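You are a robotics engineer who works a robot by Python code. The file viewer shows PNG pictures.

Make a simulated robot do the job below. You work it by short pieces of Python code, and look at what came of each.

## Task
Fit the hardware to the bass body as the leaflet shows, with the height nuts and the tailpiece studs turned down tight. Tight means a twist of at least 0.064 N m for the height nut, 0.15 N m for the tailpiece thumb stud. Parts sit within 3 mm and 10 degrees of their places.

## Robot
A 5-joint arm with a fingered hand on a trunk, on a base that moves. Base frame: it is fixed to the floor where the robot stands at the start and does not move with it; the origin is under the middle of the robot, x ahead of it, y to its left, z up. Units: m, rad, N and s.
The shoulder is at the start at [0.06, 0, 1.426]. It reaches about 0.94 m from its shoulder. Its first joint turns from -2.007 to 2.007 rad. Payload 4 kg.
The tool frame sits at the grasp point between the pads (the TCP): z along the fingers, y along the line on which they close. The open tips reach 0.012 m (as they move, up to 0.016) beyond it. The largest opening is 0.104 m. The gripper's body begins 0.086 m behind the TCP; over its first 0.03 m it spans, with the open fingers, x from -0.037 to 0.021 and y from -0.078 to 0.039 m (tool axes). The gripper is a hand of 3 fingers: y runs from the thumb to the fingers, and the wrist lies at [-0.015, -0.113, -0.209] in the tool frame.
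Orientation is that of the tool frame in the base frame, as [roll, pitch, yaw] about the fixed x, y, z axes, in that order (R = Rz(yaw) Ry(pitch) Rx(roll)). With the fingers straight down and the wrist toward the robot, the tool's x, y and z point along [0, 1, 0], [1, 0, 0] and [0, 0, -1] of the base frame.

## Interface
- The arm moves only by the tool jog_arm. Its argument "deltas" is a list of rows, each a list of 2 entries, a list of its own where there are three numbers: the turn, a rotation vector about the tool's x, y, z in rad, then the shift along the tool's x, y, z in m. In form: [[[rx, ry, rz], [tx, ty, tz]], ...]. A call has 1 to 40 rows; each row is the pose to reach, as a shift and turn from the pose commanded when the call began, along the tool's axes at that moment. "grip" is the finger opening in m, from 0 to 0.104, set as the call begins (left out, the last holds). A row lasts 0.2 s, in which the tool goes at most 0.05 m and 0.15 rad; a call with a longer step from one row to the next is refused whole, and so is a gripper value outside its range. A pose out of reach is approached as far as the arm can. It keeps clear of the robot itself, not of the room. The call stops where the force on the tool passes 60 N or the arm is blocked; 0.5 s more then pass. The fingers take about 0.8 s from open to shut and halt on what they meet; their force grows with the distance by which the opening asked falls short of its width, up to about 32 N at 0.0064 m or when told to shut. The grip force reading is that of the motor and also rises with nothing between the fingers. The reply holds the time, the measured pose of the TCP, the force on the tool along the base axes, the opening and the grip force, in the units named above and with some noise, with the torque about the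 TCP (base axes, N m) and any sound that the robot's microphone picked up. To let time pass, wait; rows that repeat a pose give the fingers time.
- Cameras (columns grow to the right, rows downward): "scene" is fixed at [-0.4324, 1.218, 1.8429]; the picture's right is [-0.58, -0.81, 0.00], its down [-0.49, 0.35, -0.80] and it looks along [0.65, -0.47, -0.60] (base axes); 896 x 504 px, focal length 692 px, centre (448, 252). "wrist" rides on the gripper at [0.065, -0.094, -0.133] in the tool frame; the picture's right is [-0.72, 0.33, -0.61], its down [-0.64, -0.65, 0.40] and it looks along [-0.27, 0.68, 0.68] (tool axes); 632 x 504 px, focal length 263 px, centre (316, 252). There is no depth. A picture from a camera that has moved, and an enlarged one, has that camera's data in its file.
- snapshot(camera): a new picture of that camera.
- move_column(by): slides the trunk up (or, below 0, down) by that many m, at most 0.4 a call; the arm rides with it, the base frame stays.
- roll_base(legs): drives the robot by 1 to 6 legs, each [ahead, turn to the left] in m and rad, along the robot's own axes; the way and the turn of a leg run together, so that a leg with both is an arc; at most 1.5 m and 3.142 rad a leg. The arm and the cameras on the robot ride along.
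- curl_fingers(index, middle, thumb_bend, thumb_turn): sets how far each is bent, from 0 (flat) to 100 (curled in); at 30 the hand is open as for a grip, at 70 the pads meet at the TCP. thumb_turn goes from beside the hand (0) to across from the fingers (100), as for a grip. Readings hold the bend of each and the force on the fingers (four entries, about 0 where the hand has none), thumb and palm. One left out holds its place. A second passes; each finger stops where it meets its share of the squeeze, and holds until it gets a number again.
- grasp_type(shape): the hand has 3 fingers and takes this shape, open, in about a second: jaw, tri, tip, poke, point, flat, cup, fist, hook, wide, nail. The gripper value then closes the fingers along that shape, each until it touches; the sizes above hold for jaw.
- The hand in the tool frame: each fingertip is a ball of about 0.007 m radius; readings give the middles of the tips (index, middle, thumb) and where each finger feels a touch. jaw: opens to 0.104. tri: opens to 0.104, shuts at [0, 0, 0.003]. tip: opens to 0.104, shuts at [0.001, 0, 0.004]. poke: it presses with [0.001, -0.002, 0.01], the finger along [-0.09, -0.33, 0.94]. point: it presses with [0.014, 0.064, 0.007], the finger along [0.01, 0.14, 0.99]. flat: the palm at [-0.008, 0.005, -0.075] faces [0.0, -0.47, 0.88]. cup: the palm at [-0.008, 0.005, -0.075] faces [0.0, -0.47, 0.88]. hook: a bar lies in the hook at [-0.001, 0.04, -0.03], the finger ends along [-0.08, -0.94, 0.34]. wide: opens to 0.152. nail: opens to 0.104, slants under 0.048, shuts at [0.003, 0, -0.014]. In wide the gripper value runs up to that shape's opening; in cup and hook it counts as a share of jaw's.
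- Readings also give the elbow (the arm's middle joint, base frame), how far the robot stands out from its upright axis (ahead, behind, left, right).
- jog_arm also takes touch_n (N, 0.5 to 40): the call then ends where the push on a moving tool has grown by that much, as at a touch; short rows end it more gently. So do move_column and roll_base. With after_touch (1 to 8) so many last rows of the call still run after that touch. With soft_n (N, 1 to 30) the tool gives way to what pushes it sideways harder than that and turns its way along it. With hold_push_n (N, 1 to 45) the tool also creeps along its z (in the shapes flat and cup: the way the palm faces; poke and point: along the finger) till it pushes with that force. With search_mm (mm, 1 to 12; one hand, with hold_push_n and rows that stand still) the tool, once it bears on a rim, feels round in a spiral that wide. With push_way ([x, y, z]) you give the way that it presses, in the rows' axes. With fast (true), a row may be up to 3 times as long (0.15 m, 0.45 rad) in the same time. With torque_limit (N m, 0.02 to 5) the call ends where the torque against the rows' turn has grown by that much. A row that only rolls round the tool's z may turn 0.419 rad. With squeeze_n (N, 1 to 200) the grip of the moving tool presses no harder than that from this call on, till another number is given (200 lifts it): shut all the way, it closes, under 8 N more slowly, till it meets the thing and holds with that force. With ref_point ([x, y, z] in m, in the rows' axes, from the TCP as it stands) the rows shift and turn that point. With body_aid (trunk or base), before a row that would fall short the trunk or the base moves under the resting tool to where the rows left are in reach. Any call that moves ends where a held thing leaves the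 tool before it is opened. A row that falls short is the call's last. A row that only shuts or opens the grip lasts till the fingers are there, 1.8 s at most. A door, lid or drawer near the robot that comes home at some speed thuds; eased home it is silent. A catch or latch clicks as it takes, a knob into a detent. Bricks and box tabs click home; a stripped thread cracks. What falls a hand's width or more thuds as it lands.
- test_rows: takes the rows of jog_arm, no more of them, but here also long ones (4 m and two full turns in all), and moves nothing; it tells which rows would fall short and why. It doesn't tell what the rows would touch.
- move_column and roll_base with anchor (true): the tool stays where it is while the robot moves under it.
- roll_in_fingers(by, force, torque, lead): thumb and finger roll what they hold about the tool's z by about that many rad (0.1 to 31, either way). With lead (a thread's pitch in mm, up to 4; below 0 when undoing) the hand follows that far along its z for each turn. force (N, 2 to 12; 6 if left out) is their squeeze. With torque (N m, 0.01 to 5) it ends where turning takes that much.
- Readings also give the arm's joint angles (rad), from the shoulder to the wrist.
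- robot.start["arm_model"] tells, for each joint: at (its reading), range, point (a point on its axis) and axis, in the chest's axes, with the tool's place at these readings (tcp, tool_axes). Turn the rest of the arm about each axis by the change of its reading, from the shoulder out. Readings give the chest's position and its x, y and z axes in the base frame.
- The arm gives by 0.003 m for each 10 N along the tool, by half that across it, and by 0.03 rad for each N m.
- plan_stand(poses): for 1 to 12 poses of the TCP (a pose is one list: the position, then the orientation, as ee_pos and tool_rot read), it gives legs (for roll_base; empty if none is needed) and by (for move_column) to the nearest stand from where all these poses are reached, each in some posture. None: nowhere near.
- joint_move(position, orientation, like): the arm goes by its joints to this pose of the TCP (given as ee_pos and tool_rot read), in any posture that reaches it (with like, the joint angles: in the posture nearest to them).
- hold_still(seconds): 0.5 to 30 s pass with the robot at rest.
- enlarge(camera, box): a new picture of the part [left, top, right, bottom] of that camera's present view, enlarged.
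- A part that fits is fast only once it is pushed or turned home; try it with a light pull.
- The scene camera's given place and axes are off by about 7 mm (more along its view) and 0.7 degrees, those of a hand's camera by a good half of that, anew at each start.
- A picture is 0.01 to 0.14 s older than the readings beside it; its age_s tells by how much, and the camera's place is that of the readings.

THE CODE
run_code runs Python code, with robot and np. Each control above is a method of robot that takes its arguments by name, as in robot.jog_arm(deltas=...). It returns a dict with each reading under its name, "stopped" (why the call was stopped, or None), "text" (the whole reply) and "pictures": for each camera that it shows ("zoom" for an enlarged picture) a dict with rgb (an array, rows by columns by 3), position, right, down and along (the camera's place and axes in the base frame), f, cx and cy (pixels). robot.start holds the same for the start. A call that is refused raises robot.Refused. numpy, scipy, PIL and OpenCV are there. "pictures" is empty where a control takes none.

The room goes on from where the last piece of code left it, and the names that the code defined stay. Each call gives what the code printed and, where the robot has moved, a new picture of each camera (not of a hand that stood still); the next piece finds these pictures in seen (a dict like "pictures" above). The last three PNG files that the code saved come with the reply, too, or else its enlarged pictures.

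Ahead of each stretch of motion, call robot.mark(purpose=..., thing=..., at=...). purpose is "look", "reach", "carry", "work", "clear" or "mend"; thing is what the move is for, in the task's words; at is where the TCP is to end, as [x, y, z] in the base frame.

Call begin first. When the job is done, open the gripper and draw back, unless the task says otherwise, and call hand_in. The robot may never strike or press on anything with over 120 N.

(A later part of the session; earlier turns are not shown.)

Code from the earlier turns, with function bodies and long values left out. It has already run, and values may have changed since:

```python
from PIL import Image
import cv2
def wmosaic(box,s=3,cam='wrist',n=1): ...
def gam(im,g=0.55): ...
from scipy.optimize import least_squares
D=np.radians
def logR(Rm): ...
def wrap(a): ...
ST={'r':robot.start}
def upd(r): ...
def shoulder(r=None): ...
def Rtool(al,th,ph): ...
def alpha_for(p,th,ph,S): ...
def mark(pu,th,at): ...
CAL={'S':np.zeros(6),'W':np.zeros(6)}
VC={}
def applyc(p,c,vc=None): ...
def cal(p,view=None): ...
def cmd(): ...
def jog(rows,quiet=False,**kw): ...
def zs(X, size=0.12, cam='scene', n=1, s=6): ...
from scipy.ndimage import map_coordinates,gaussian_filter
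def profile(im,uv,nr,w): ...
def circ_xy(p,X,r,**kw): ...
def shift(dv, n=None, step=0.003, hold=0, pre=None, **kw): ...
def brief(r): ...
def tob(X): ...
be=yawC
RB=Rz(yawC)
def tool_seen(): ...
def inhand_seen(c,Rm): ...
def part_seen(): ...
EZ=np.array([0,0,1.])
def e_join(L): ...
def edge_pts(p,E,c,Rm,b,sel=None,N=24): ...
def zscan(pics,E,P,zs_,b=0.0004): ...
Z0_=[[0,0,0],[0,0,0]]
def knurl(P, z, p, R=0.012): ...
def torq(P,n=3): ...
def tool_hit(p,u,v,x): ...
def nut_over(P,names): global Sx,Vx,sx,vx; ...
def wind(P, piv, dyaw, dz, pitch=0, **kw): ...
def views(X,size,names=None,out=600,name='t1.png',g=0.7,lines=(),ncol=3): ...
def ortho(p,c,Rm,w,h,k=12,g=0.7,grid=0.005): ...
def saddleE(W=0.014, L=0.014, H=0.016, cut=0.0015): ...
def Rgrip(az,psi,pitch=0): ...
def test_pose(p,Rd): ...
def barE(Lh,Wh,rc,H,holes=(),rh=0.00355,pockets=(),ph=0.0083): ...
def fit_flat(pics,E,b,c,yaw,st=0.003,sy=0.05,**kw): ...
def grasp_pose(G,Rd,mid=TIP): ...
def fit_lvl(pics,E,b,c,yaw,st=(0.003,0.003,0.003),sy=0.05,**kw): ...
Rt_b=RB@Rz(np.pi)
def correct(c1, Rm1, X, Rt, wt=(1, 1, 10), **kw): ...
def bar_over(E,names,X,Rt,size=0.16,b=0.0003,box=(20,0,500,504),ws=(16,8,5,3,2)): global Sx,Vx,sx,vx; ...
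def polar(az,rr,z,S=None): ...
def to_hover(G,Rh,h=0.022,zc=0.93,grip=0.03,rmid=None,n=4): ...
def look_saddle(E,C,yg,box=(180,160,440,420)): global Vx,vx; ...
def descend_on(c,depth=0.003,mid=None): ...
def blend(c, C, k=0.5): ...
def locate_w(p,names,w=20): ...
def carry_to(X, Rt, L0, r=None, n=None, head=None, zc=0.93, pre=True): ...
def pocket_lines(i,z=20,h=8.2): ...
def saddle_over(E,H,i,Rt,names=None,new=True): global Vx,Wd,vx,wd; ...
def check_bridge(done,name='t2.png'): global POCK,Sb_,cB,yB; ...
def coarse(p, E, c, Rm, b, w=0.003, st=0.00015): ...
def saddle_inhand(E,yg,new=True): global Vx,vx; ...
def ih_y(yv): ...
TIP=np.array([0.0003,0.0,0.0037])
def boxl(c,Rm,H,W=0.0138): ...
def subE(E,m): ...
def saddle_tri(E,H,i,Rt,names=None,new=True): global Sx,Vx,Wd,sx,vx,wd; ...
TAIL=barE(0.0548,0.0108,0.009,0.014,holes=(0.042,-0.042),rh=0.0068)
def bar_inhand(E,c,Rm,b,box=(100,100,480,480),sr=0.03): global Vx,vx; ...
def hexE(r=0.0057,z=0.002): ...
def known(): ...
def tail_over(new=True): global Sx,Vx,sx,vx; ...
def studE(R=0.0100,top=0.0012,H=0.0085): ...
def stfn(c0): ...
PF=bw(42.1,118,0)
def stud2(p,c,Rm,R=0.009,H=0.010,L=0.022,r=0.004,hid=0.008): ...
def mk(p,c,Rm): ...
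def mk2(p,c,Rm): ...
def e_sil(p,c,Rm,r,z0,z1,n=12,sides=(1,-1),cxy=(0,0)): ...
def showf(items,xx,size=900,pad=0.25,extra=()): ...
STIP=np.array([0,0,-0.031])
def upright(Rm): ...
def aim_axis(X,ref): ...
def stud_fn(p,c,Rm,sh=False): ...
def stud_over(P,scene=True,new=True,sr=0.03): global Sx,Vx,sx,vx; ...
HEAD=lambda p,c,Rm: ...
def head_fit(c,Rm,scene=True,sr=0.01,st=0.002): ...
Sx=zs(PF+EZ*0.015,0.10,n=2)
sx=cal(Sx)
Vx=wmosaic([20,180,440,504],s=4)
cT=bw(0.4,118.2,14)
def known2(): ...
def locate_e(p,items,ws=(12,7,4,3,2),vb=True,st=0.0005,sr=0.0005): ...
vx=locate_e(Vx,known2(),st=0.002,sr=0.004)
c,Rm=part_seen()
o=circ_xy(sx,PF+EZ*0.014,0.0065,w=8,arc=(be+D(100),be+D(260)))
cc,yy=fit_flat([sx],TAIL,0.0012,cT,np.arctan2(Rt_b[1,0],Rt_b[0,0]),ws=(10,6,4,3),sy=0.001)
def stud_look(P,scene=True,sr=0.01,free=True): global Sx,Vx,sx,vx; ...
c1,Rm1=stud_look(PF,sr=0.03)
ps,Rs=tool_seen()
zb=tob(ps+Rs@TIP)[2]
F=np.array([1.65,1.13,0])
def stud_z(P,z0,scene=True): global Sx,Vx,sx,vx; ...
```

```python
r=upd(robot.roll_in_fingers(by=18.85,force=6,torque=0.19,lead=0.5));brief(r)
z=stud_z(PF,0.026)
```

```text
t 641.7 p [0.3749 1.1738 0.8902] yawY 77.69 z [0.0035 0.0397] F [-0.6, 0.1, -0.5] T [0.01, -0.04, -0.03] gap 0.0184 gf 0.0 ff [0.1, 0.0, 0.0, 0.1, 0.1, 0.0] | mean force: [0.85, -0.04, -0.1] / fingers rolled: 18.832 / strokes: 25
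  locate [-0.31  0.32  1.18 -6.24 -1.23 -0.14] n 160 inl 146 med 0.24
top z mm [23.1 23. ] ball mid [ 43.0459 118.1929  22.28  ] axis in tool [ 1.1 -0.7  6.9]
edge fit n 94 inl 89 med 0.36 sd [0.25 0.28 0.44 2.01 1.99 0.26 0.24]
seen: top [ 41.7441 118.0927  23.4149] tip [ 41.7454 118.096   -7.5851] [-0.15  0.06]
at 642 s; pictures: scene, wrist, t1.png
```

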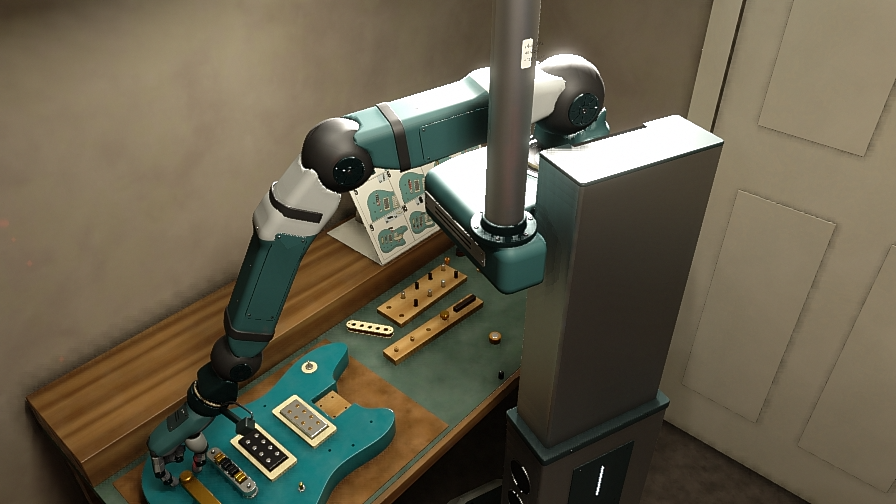

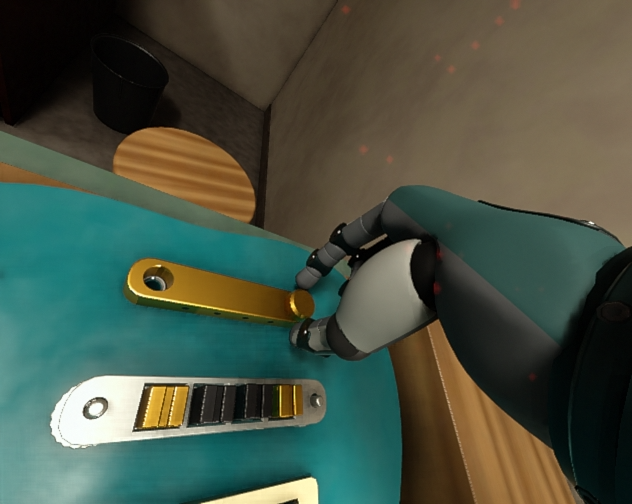

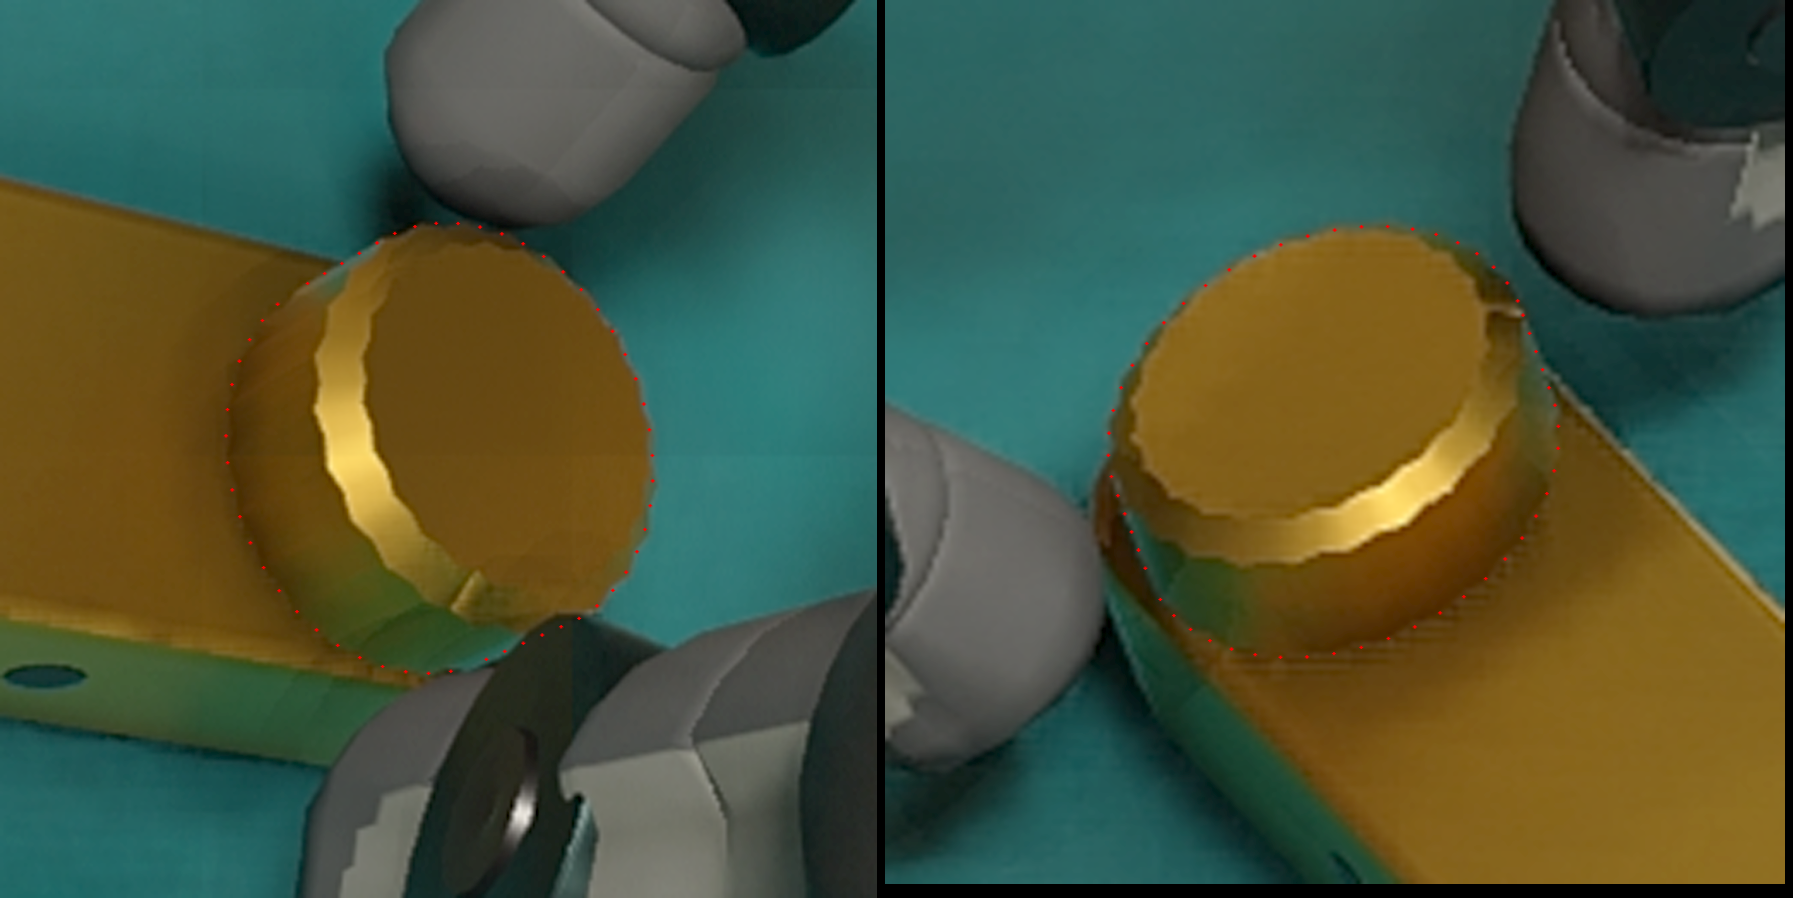

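```python
TL=np.array([-0.0005,0.0296,0.002]);TM=np.array([0.0003,-0.0003,0.0035])
def pinch_pose(X,az,tl=TL,tm=TM):
    S=shoulder()
    def res(y):
        Rf=Rtool(alpha_for(y[:3],y[3],y[4],S),y[3],y[4]);d=Rf@tl/np.linalg.norm(tl)
        return np.r_[y[:3]+Rf@tm-X,0.1*d[2],0.1*wrap(np.arctan2(d[1],d[0])-az)]
    s=least_squares(res,np.r_[X,0,0],x_scale=0.01);y=s.x
    return y[:3],y[3:],Rtool(alpha_for(y[:3],y[3],y[4],S),y[3],y[4])
def pinch_az():
    d=cmd()[1]@TL;return np.arctan2(d[1],d[0])
def pinch_rows(X,az,n,hold=0):
    p0,Rc=cmd();X0=p0+Rc@TM;a0=pinch_az();z0=(Rc@TL)[2];rows=[]
    for i in range(1,n+1):
        p,q,Rf=pinch_pose(X0+(X-X0)*i/n,a0+(az-a0)*i/n);rows.append([logR(Rc.T@Rf).tolist(),(Rc.T@(p-p0)).tolist()])
    return rows+[rows[-1]]*hold
def seam(P,z,pics,name='t3.png'):
    ims=[]
    for p in pics:
        k=knurl(P,z-0.0006,p,R=0.0095);k=cv2.resize(k.astype(np.uint8),(1440,123),interpolation=cv2.INTER_CUBIC);ims.append(gam(k,0.7))
    return np.vstack(ims)
SEAM=[seam(PF,0.023,[vx,sx])]
ps,Rs=tool_seen();p0,Rc=cmd();Xs=ps+Rs@TM;Xc=p0+Rc@TM;a0=pinch_az();print('az rel body',np.degrees(a0-np.arctan2(RB[1,0],RB[0,0])),tob(Xs))
X=Xc+(PF+EZ*0.0204-Xs)
rows=pinch_rows(X,a0+D(20),6);print(robot.test_rows(deltas=rows)['text'])
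jog(rows,grip=0.027)
z=stud_z(PF,0.023);ps,Rs=tool_seen();print([tob(ps+Rs@np.array(t)) for t in ST['r']['fingertips']])
```

```text
az rel body 62.75479394575626 [ 42.9101 117.9177  22.4693]
every row is in reach
fingertips at the last pose, as now bent (base frame): [[0.368, 1.191, 0.884], [0.368, 1.167, 0.937], [0.381, 1.156, 0.885]]
t 643.5 p [0.3727 1.1736 0.8874] yawY 98.89 z [0.2733 0.1   ] F [-0.3, 0.8, 0.9] T [0.02, -0.03, 0.02] gap 0.0279 gf 0.1 ff [0.1, 0.0, 0.1, 0.0, 0.0, 0.1] | 
  locate [  1.08   0.78   2.73 -10.69   2.84   0.41] n 179 inl 147 med 0.42
top z mm [23.5 23. ] ball mid [ 42.4724 118.3411  19.8188] axis in tool [ 0.7 -0.4  3.9]
edge fit n 86 inl 77 med 0.33 sd [0.25 0.35 0.3  2.02 2.02 0.36 0.2 ]
seen: top [ 41.8635 118.0382  23.6105] tip [ 41.8689 118.0415  -7.3895] [-0.1   0.27]
[array([ 42.9359, 138.6941,  20.0185]), array([ 35.0314, 113.223 ,  71.132 ]), array([41.153 , 97.7161, 18.5221])]
at 644 s; pictures: scene, wrist, t1.png
```

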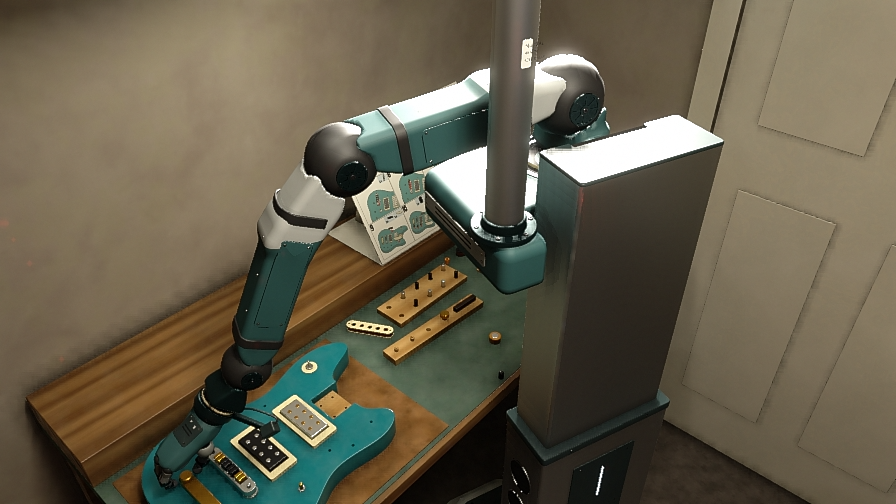

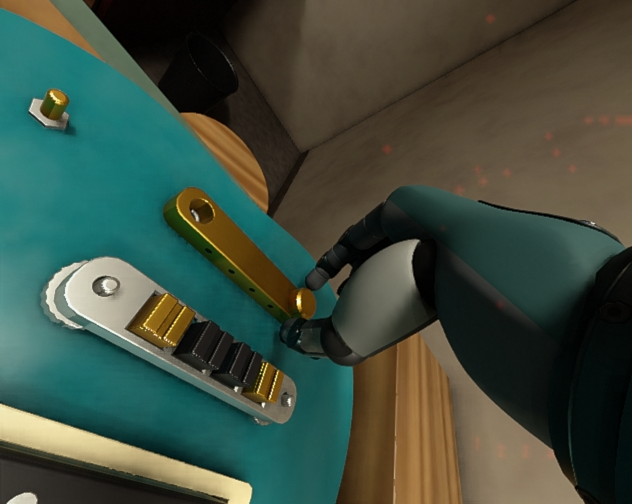

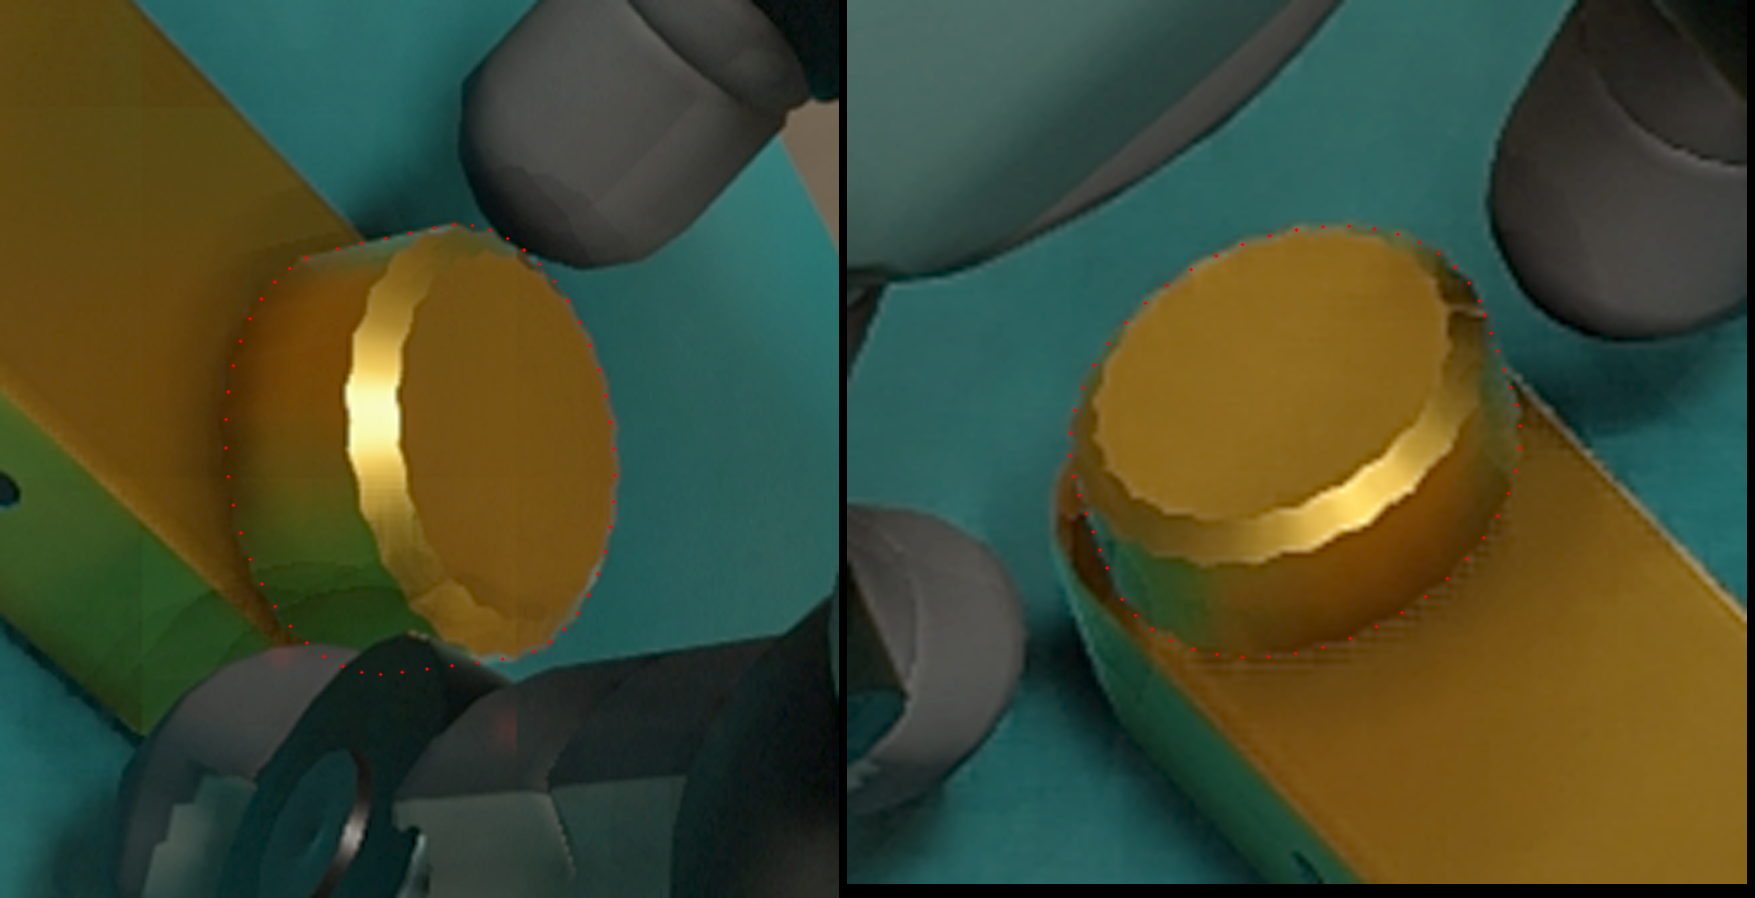

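```python
r=jog([Z0_]*4,grip=0,squeeze_n=18);print(r['fingertips'])
p0,Rc=cmd();X=p0+Rc@TM+EZ*0.0005;a1=pinch_az()
r=jog(pinch_rows(X,a1-D(20),8,hold=2),torque_limit=0.22);print(r['fingertips'])
T=torq(PF,2)
z=stud_z(PF,0.023);ps,Rs=tool_seen();print([tob(ps+Rs@np.array(t)) for t in ST['r']['fingertips']])
SEAM.append(seam(PF,0.023,[vx,sx]));Image.fromarray(np.vstack(SEAM)).save('t3.png')
```

```text
t 645.4 p [0.3742 1.1724 0.8869] yawY 98.68 z [0.2706 0.1005] F [2.6, 1.1, 0.9] T [0.03, -0.02, -0.06] gap 0.0155 gf 17.6 ff [16.4, 0.0, 0.0, 0.0, 16.0, 0.0] | mean force: [0.86, 0.12, 0.34] / touch: [[0.0033, 0.0091, 0.0044], -, [0.0012, -0.0112, 0.003]]
[[0.0032, 0.0131, 0.0034], [-0.0079, -0.0027, -0.0576], [0.0016, -0.0153, 0.002]]
t 648.1 p [0.3752 1.1734 0.8872] yawY 77.76 z [0.0127 0.0633] F [5.6, -1.1, 0.7] T [0.04, -0.06, 0.07] gap 0.0153 gf 18.1 ff [15.1, 0.0, 0.0, 0.0, 17.9, 0.0] | mean force: [3.86, -0.67, 0.02] / touch: [[0.0008, 0.0088, 0.0031], -, [0.001, -0.0113, 0.0026]]
[[0.0012, 0.0133, 0.004], [-0.008, -0.0022, -0.0584], [-0.0014, -0.0146, 0.0014]]
twist about the thread [0.106 0.088] mean 0.097 F [ 6.3  -1.12  0.34]
  locate [ 0.42  0.15 -0.41 -6.5  -2.17  1.14] n 144 inl 125 med 0.36
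top z mm [23.1 23. ] ball mid [ 44.1764 117.1942  19.3074] axis in tool [ 2.5 -0.2  3.9]
edge fit n 70 inl 62 med 0.24 sd [0.24 0.29 0.4  2.   1.99 0.28 0.23]
seen: top [ 42.143  118.167   23.0215] tip [ 42.1411 118.1693  -7.9785] [ 0.07 -0.03]
[array([ 48.2913, 129.6688,  21.181 ]), array([ 48.9305, 108.3006,  81.1818]), array([ 37.9529, 103.8363,  19.4321])]
at 649 s; pictures: scene, wrist, t1.png, t3.png
```

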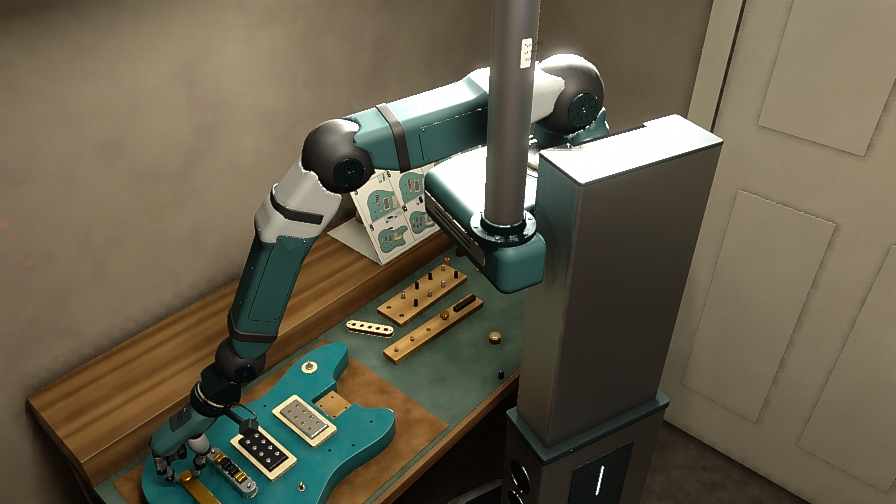

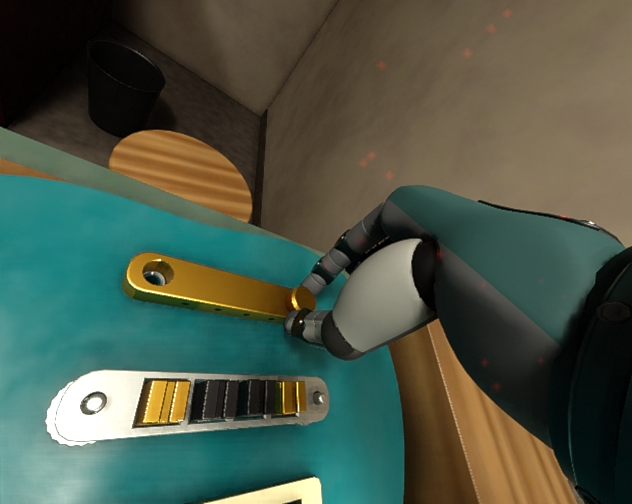

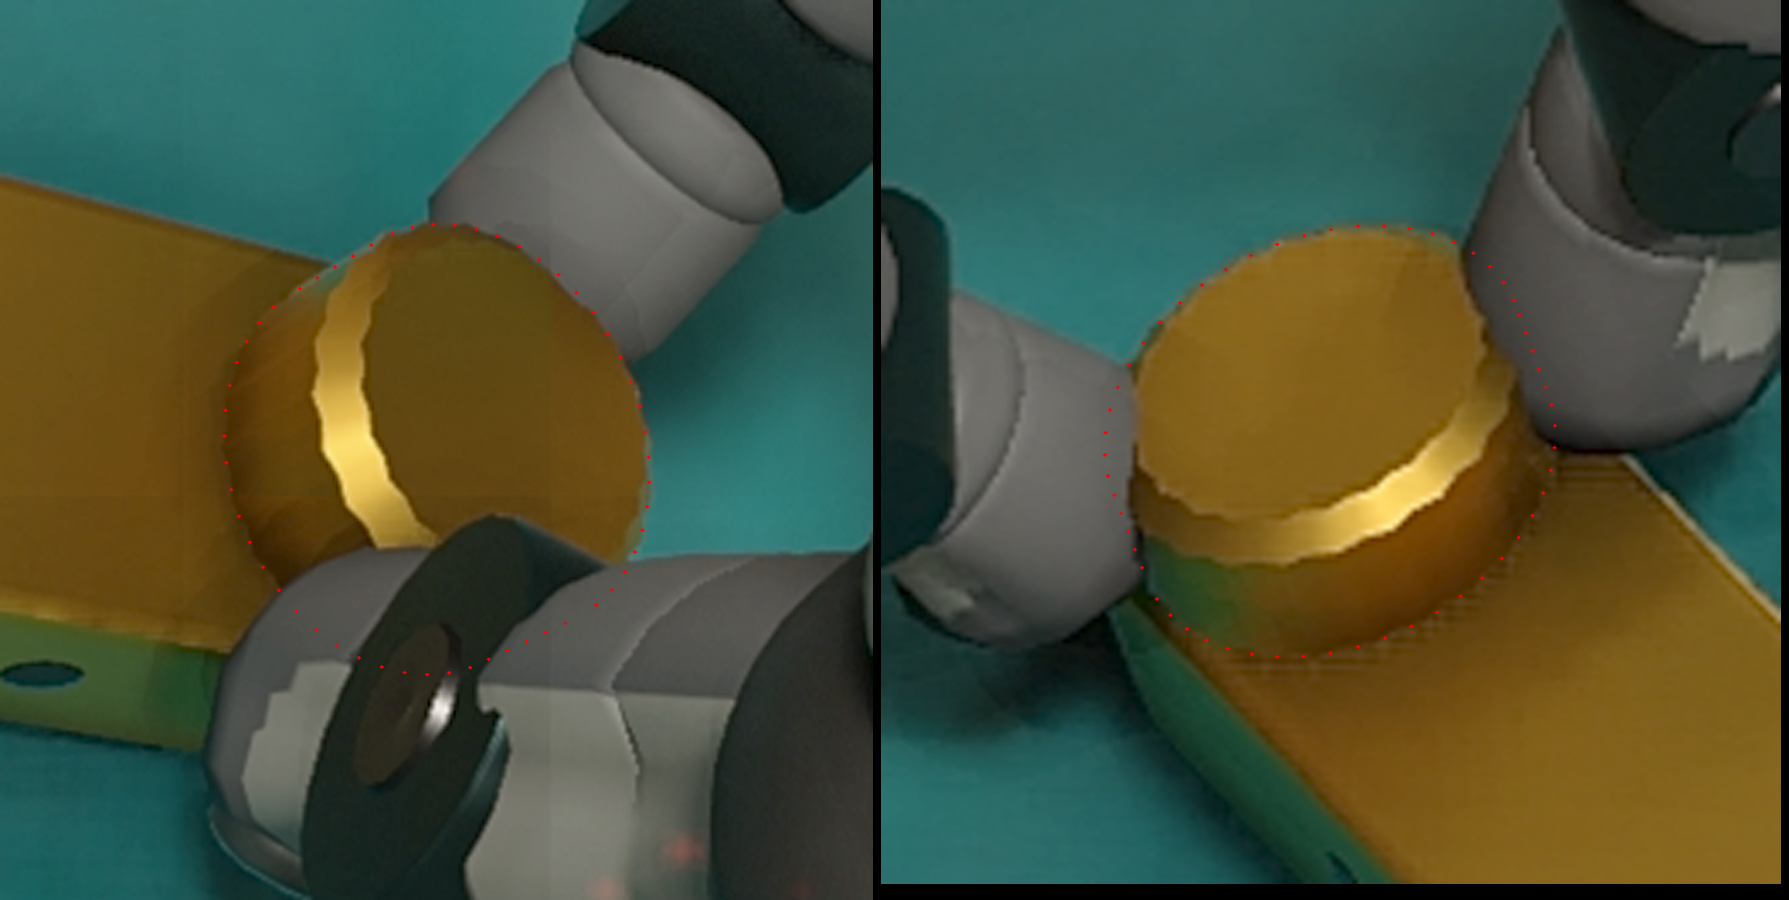

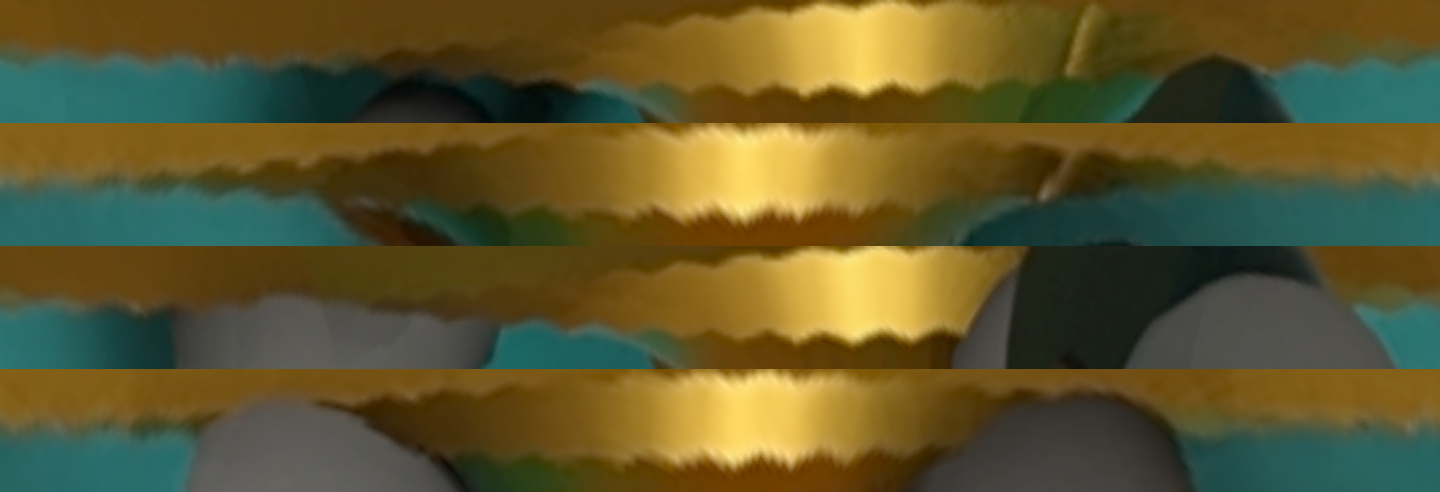

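```python
def stroke(P,Xfree,a_hi,a_lo,sq=20,lim=0.25,comp=0.002,n=9):
    jog([Z0_],grip=0.026,squeeze_n=200,quiet=True)
    jog(pinch_rows(Xfree,a_hi,6))
    r=jog([Z0_]*4,grip=0,squeeze_n=sq);print(r['fingertips'])
    r=jog(pinch_rows(Xfree+EZ*0.0005+RB[:,0]*comp,a_lo,n,hold=2),torque_limit=lim);print(r['fingertips'])
    return torq(P,2)
Xfree=X-EZ*0.0002
T=stroke(PF,Xfree,a0+D(26),a0-D(1))
z=stud_z(PF,0.023);ps,Rs=tool_seen();print([tob(ps+Rs@np.array(t)) for t in ST['r']['fingertips']])
SEAM.append(seam(PF,0.023,[vx,sx]));Image.fromarray(np.vstack(SEAM)).save('t3.png')
```

```text
t 652.5 p [0.3727 1.1737 0.8887] yawY 105.09 z [0.3496 0.1481] F [-0.1, 0.6, -0.1] T [0.0, 0.02, -0.03] gap 0.0268 gf 0.0 ff [0.1, 0.0, 0.0, 0.0, 0.0, 0.0] | 
t 654.5 p [0.3738 1.1745 0.8886] yawY 104.87 z [0.3473 0.147 ] F [2.0, 1.4, 0.3] T [-0.02, -0.06, 0.02] gap 0.0157 gf 20.1 ff [15.1, 0.1, 0.1, 0.0, 14.6, 0.0] | mean force: [0.81, 0.69, 0.11] / touch: [[0.001, 0.0091, 0.0035], -, [0.0003, -0.0111, 0.0025]]
[[0.0001, 0.0135, 0.0045], [-0.0081, -0.0038, -0.0577], [-0.0008, -0.0156, 0.0023]]
t 657.1 p [0.3775 1.1739 0.8889] yawY 76.62 z [0.0029 0.0687] F [4.0, -1.0, -0.2] T [0.01, -0.01, 0.11] gap 0.0137 gf 20.4 ff [16.7, 0.0, 0.0, 0.1, 19.3, 0.1] | mean force: [4.61, -1.36, 0.35] / touch: [[0.0005, 0.0089, 0.0043], -, [0.0013, -0.01, 0.0032]]
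[[0.0009, 0.0118, 0.0037], [-0.0093, -0.0016, -0.0595], [-0.0002, -0.0143, 0.0025]]
twist about the thread [-0.109  0.14 ] mean 0.016 F [ 4.23 -1.22  0.56]
  locate [ 0.33  1.27 -0.64 -5.92 -2.15  1.33] n 143 inl 125 med 0.29
top z mm [23.  22.9] ball mid [ 44.6418 117.6478  20.1581] axis in tool [ 2.7 -0.9  4.8]
edge fit n 48 inl 42 med 0.21 sd [0.26 0.29 0.44 2.01 2.   0.28 0.25]
seen: top [ 42.0648 118.0822  23.136 ] tip [ 42.0635 118.086   -7.864 ] [-0.03  0.11]
[array([ 49.0701, 127.2873,  22.1328]), array([ 51.3619, 107.9357,  83.003 ]), array([ 38.8415, 105.9142,  21.1367])]
at 658 s; pictures: scene, wrist, t1.png, t3.png
```

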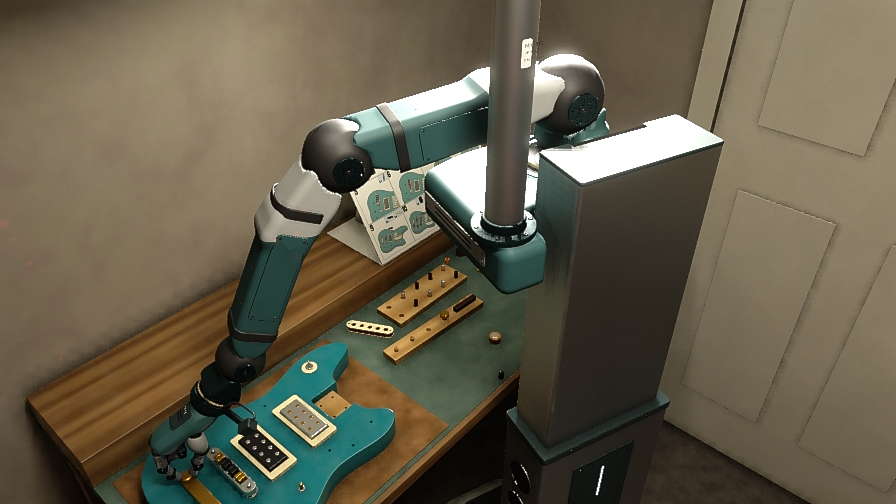

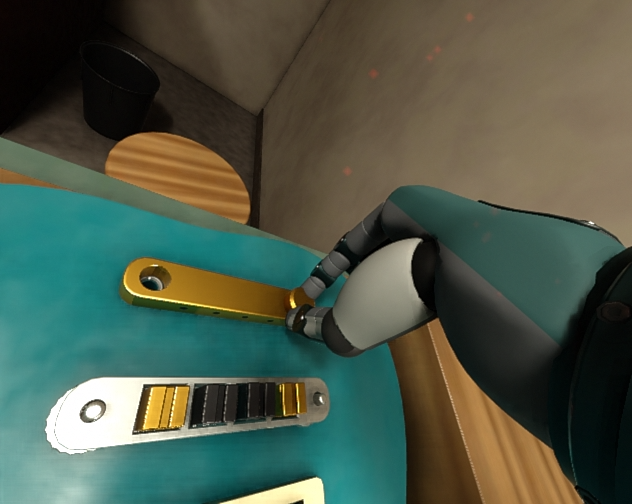

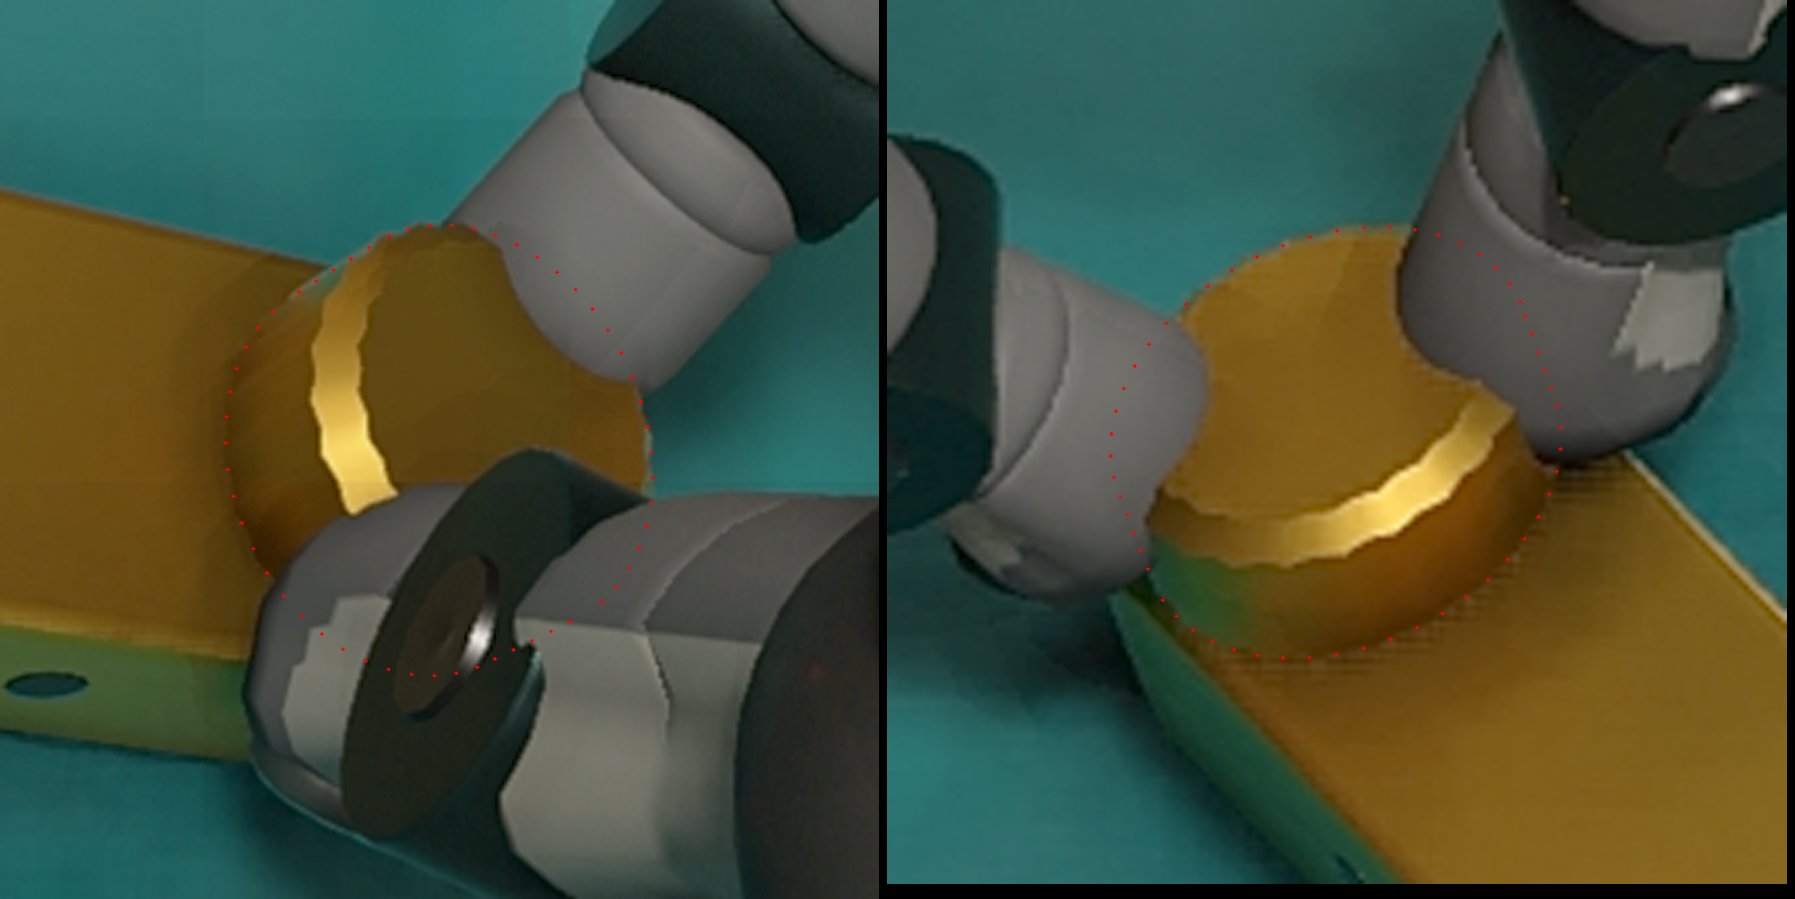

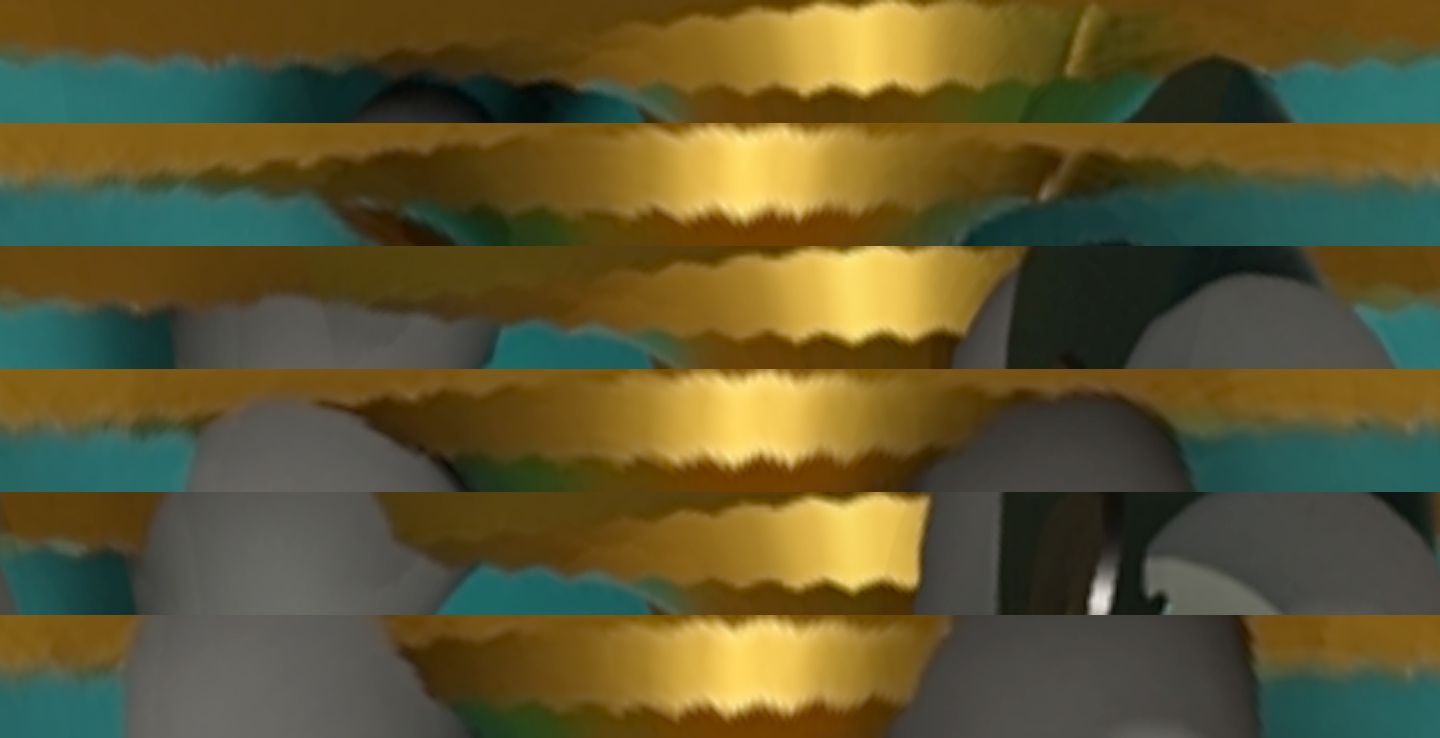

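```python
for i in range(5):
    r=upd(robot.hold_still(seconds=0.5));print(r['contact_force'],r['torque'],r['finger forces'],r['finger_gap'],r['fingertips'][0],r['fingertips'][2])
print(r['text'])
```

```text
[5.0, -1.5, 0.8] [-0.01, 0.01, 0.12] [16.1, 0.0, 0.0, 0.0, 18.9, 0.0] 0.0108 [0.0008, 0.0107, 0.0024] [0.0001, -0.013, 0.0019]
[5.1, -1.1, 0.9] [0.03, 0.0, 0.1] [16.0, 0.1, 0.0, 0.0, 18.8, 0.0] 0.0108 [0.0008, 0.0107, 0.0024] [0.0002, -0.0126, 0.0021]
[5.3, -1.3, 1.2] [0.01, -0.01, 0.13] [16.0, 0.0, 0.0, 0.0, 18.9, 0.1] 0.0108 [0.0008, 0.0107, 0.0024] [0.0002, -0.0126, 0.0021]
[4.5, -1.0, 0.9] [-0.01, 0.0, 0.09] [16.0, 0.0, 0.0, 0.1, 18.8, 0.0] 0.0108 [0.0008, 0.0107, 0.0024] [0.0002, -0.0126, 0.0021]
[3.9, -1.1, 0.0] [-0.03, -0.02, 0.13] [16.0, 0.0, 0.0, 0.0, 18.9, 0.0] 0.0108 [0.0008, 0.0107, 0.0024] [0.0002, -0.0126, 0.0021]
t: 660.7
ee_pos: [0.3767, 1.1739, 0.8879]
tool_rot: [3.074, -0.016, 2.909]
contact_force: [3.9, -1.1, 0.0]
mean force: [5.17, -1.6, 0.7]
torque: [-0.03, -0.02, 0.13]
finger_gap: 0.0108
grip_force: 20.4
shape: tip
bend: [68.0, 100.0, 65.0, 100.0]
finger forces: [16.0, 0.0, 0.0, 0.0, 18.9, 0.0]
fingertips: [[0.0008, 0.0107, 0.0024], [-0.0093, -0.0016, -0.0595], [0.0002, -0.0126, 0.0021]]
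touch: [[0.001, 0.0078, 0.0029], -, [0.0008, -0.0109, 0.0017]]
joint angles: [-1.47, 1.55, 0.0, 1.161, 0.0, -0.283, 0.024]
elbow: [0.3259, 0.867, 1.3944]
trunk travel left (down, up): [-0.939, 0.051]
robot x, y, heading: [0.1919, 0.5395, -0.115]
stands out: [0.286, 0.286, 0.686, 0.326]
chest position: [0.1941, 0.5408, 1.4248]
chest axes: [[0.9936, -0.1131, -0.0005], [0.1131, 0.9936, -0.0001], [0.0005, 0.0001, 1.0]]
at 661 s; pictures: scene, wrist
```

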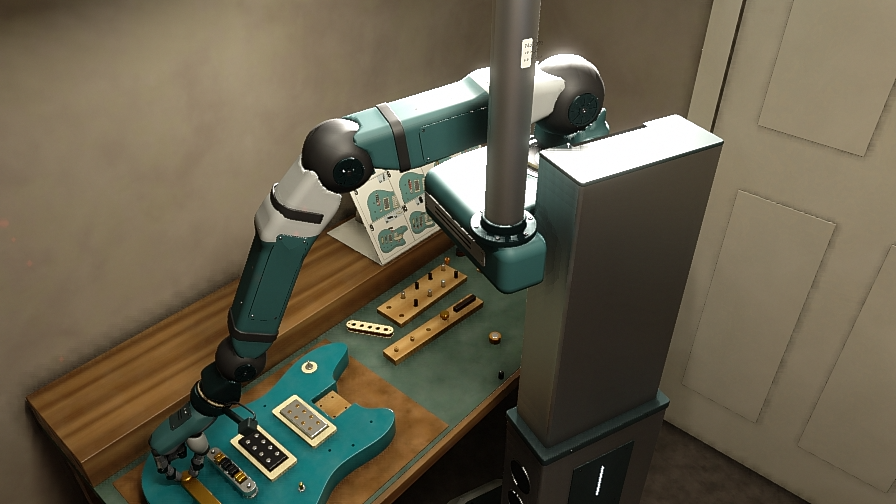

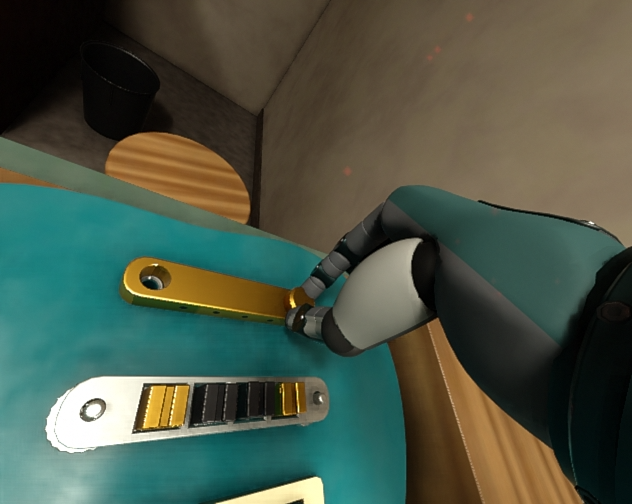

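```python
jog([Z0_]*2,grip=0.026,squeeze_n=200)
Xfree=Xfree-EZ*0.0008
jog(pinch_rows(Xfree,a0+D(24),6))
z=stud_z(PF,0.023);ps,Rs=tool_seen();print([tob(ps+Rs@np.array(t)) for t in ST['r']['fingertips']])
SEAM.append(seam(PF,0.023,[vx,sx]));Image.fromarray(np.vstack([SEAM[0],SEAM[-1]])).save('t3.png')
```

```text
t 662.6 p [0.3763 1.174  0.8875] yawY 76.61 z [0.     0.0694] F [0.1, -0.3, 0.1] T [0.02, -0.02, 0.01] gap 0.0299 gf 0.1 ff [0.1, 0.0, 0.0, 0.0, 0.0, 0.0] | mean force: [1.28, -0.41, 0.32]
t 664.3 p [0.3717 1.1747 0.8885] yawY 102.95 z [0.3238 0.1284] F [0.3, -0.1, -0.7] T [0.0, 0.01, -0.01] gap 0.0300 gf 0.1 ff [0.0, 0.0, 0.1, 0.0, 0.0, 0.0] | 
  locate [ 1.01  0.3  -1.93 -0.17  2.36  2.35] n 111 inl 94 med 0.4
top z mm [23.  22.7] ball mid [ 42.1207 120.4007  17.9134] axis in tool [-0.1 -2.3  2.6]
edge fit n 80 inl 70 med 0.38 sd [0.25 0.37 0.3  2.17 1.99 0.38 0.21]
seen: top [ 40.7796 118.9492  22.868 ] tip [ 40.7824 118.9595  -8.132 ] [-0.04 -1.27]
[array([ 42.7233, 141.4522,  19.2457]), array([ 33.8639, 113.567 ,  68.4854]), array([41.38  , 98.912 , 18.9602])]
at 664 s; pictures: scene, wrist, t1.png, t3.png
```

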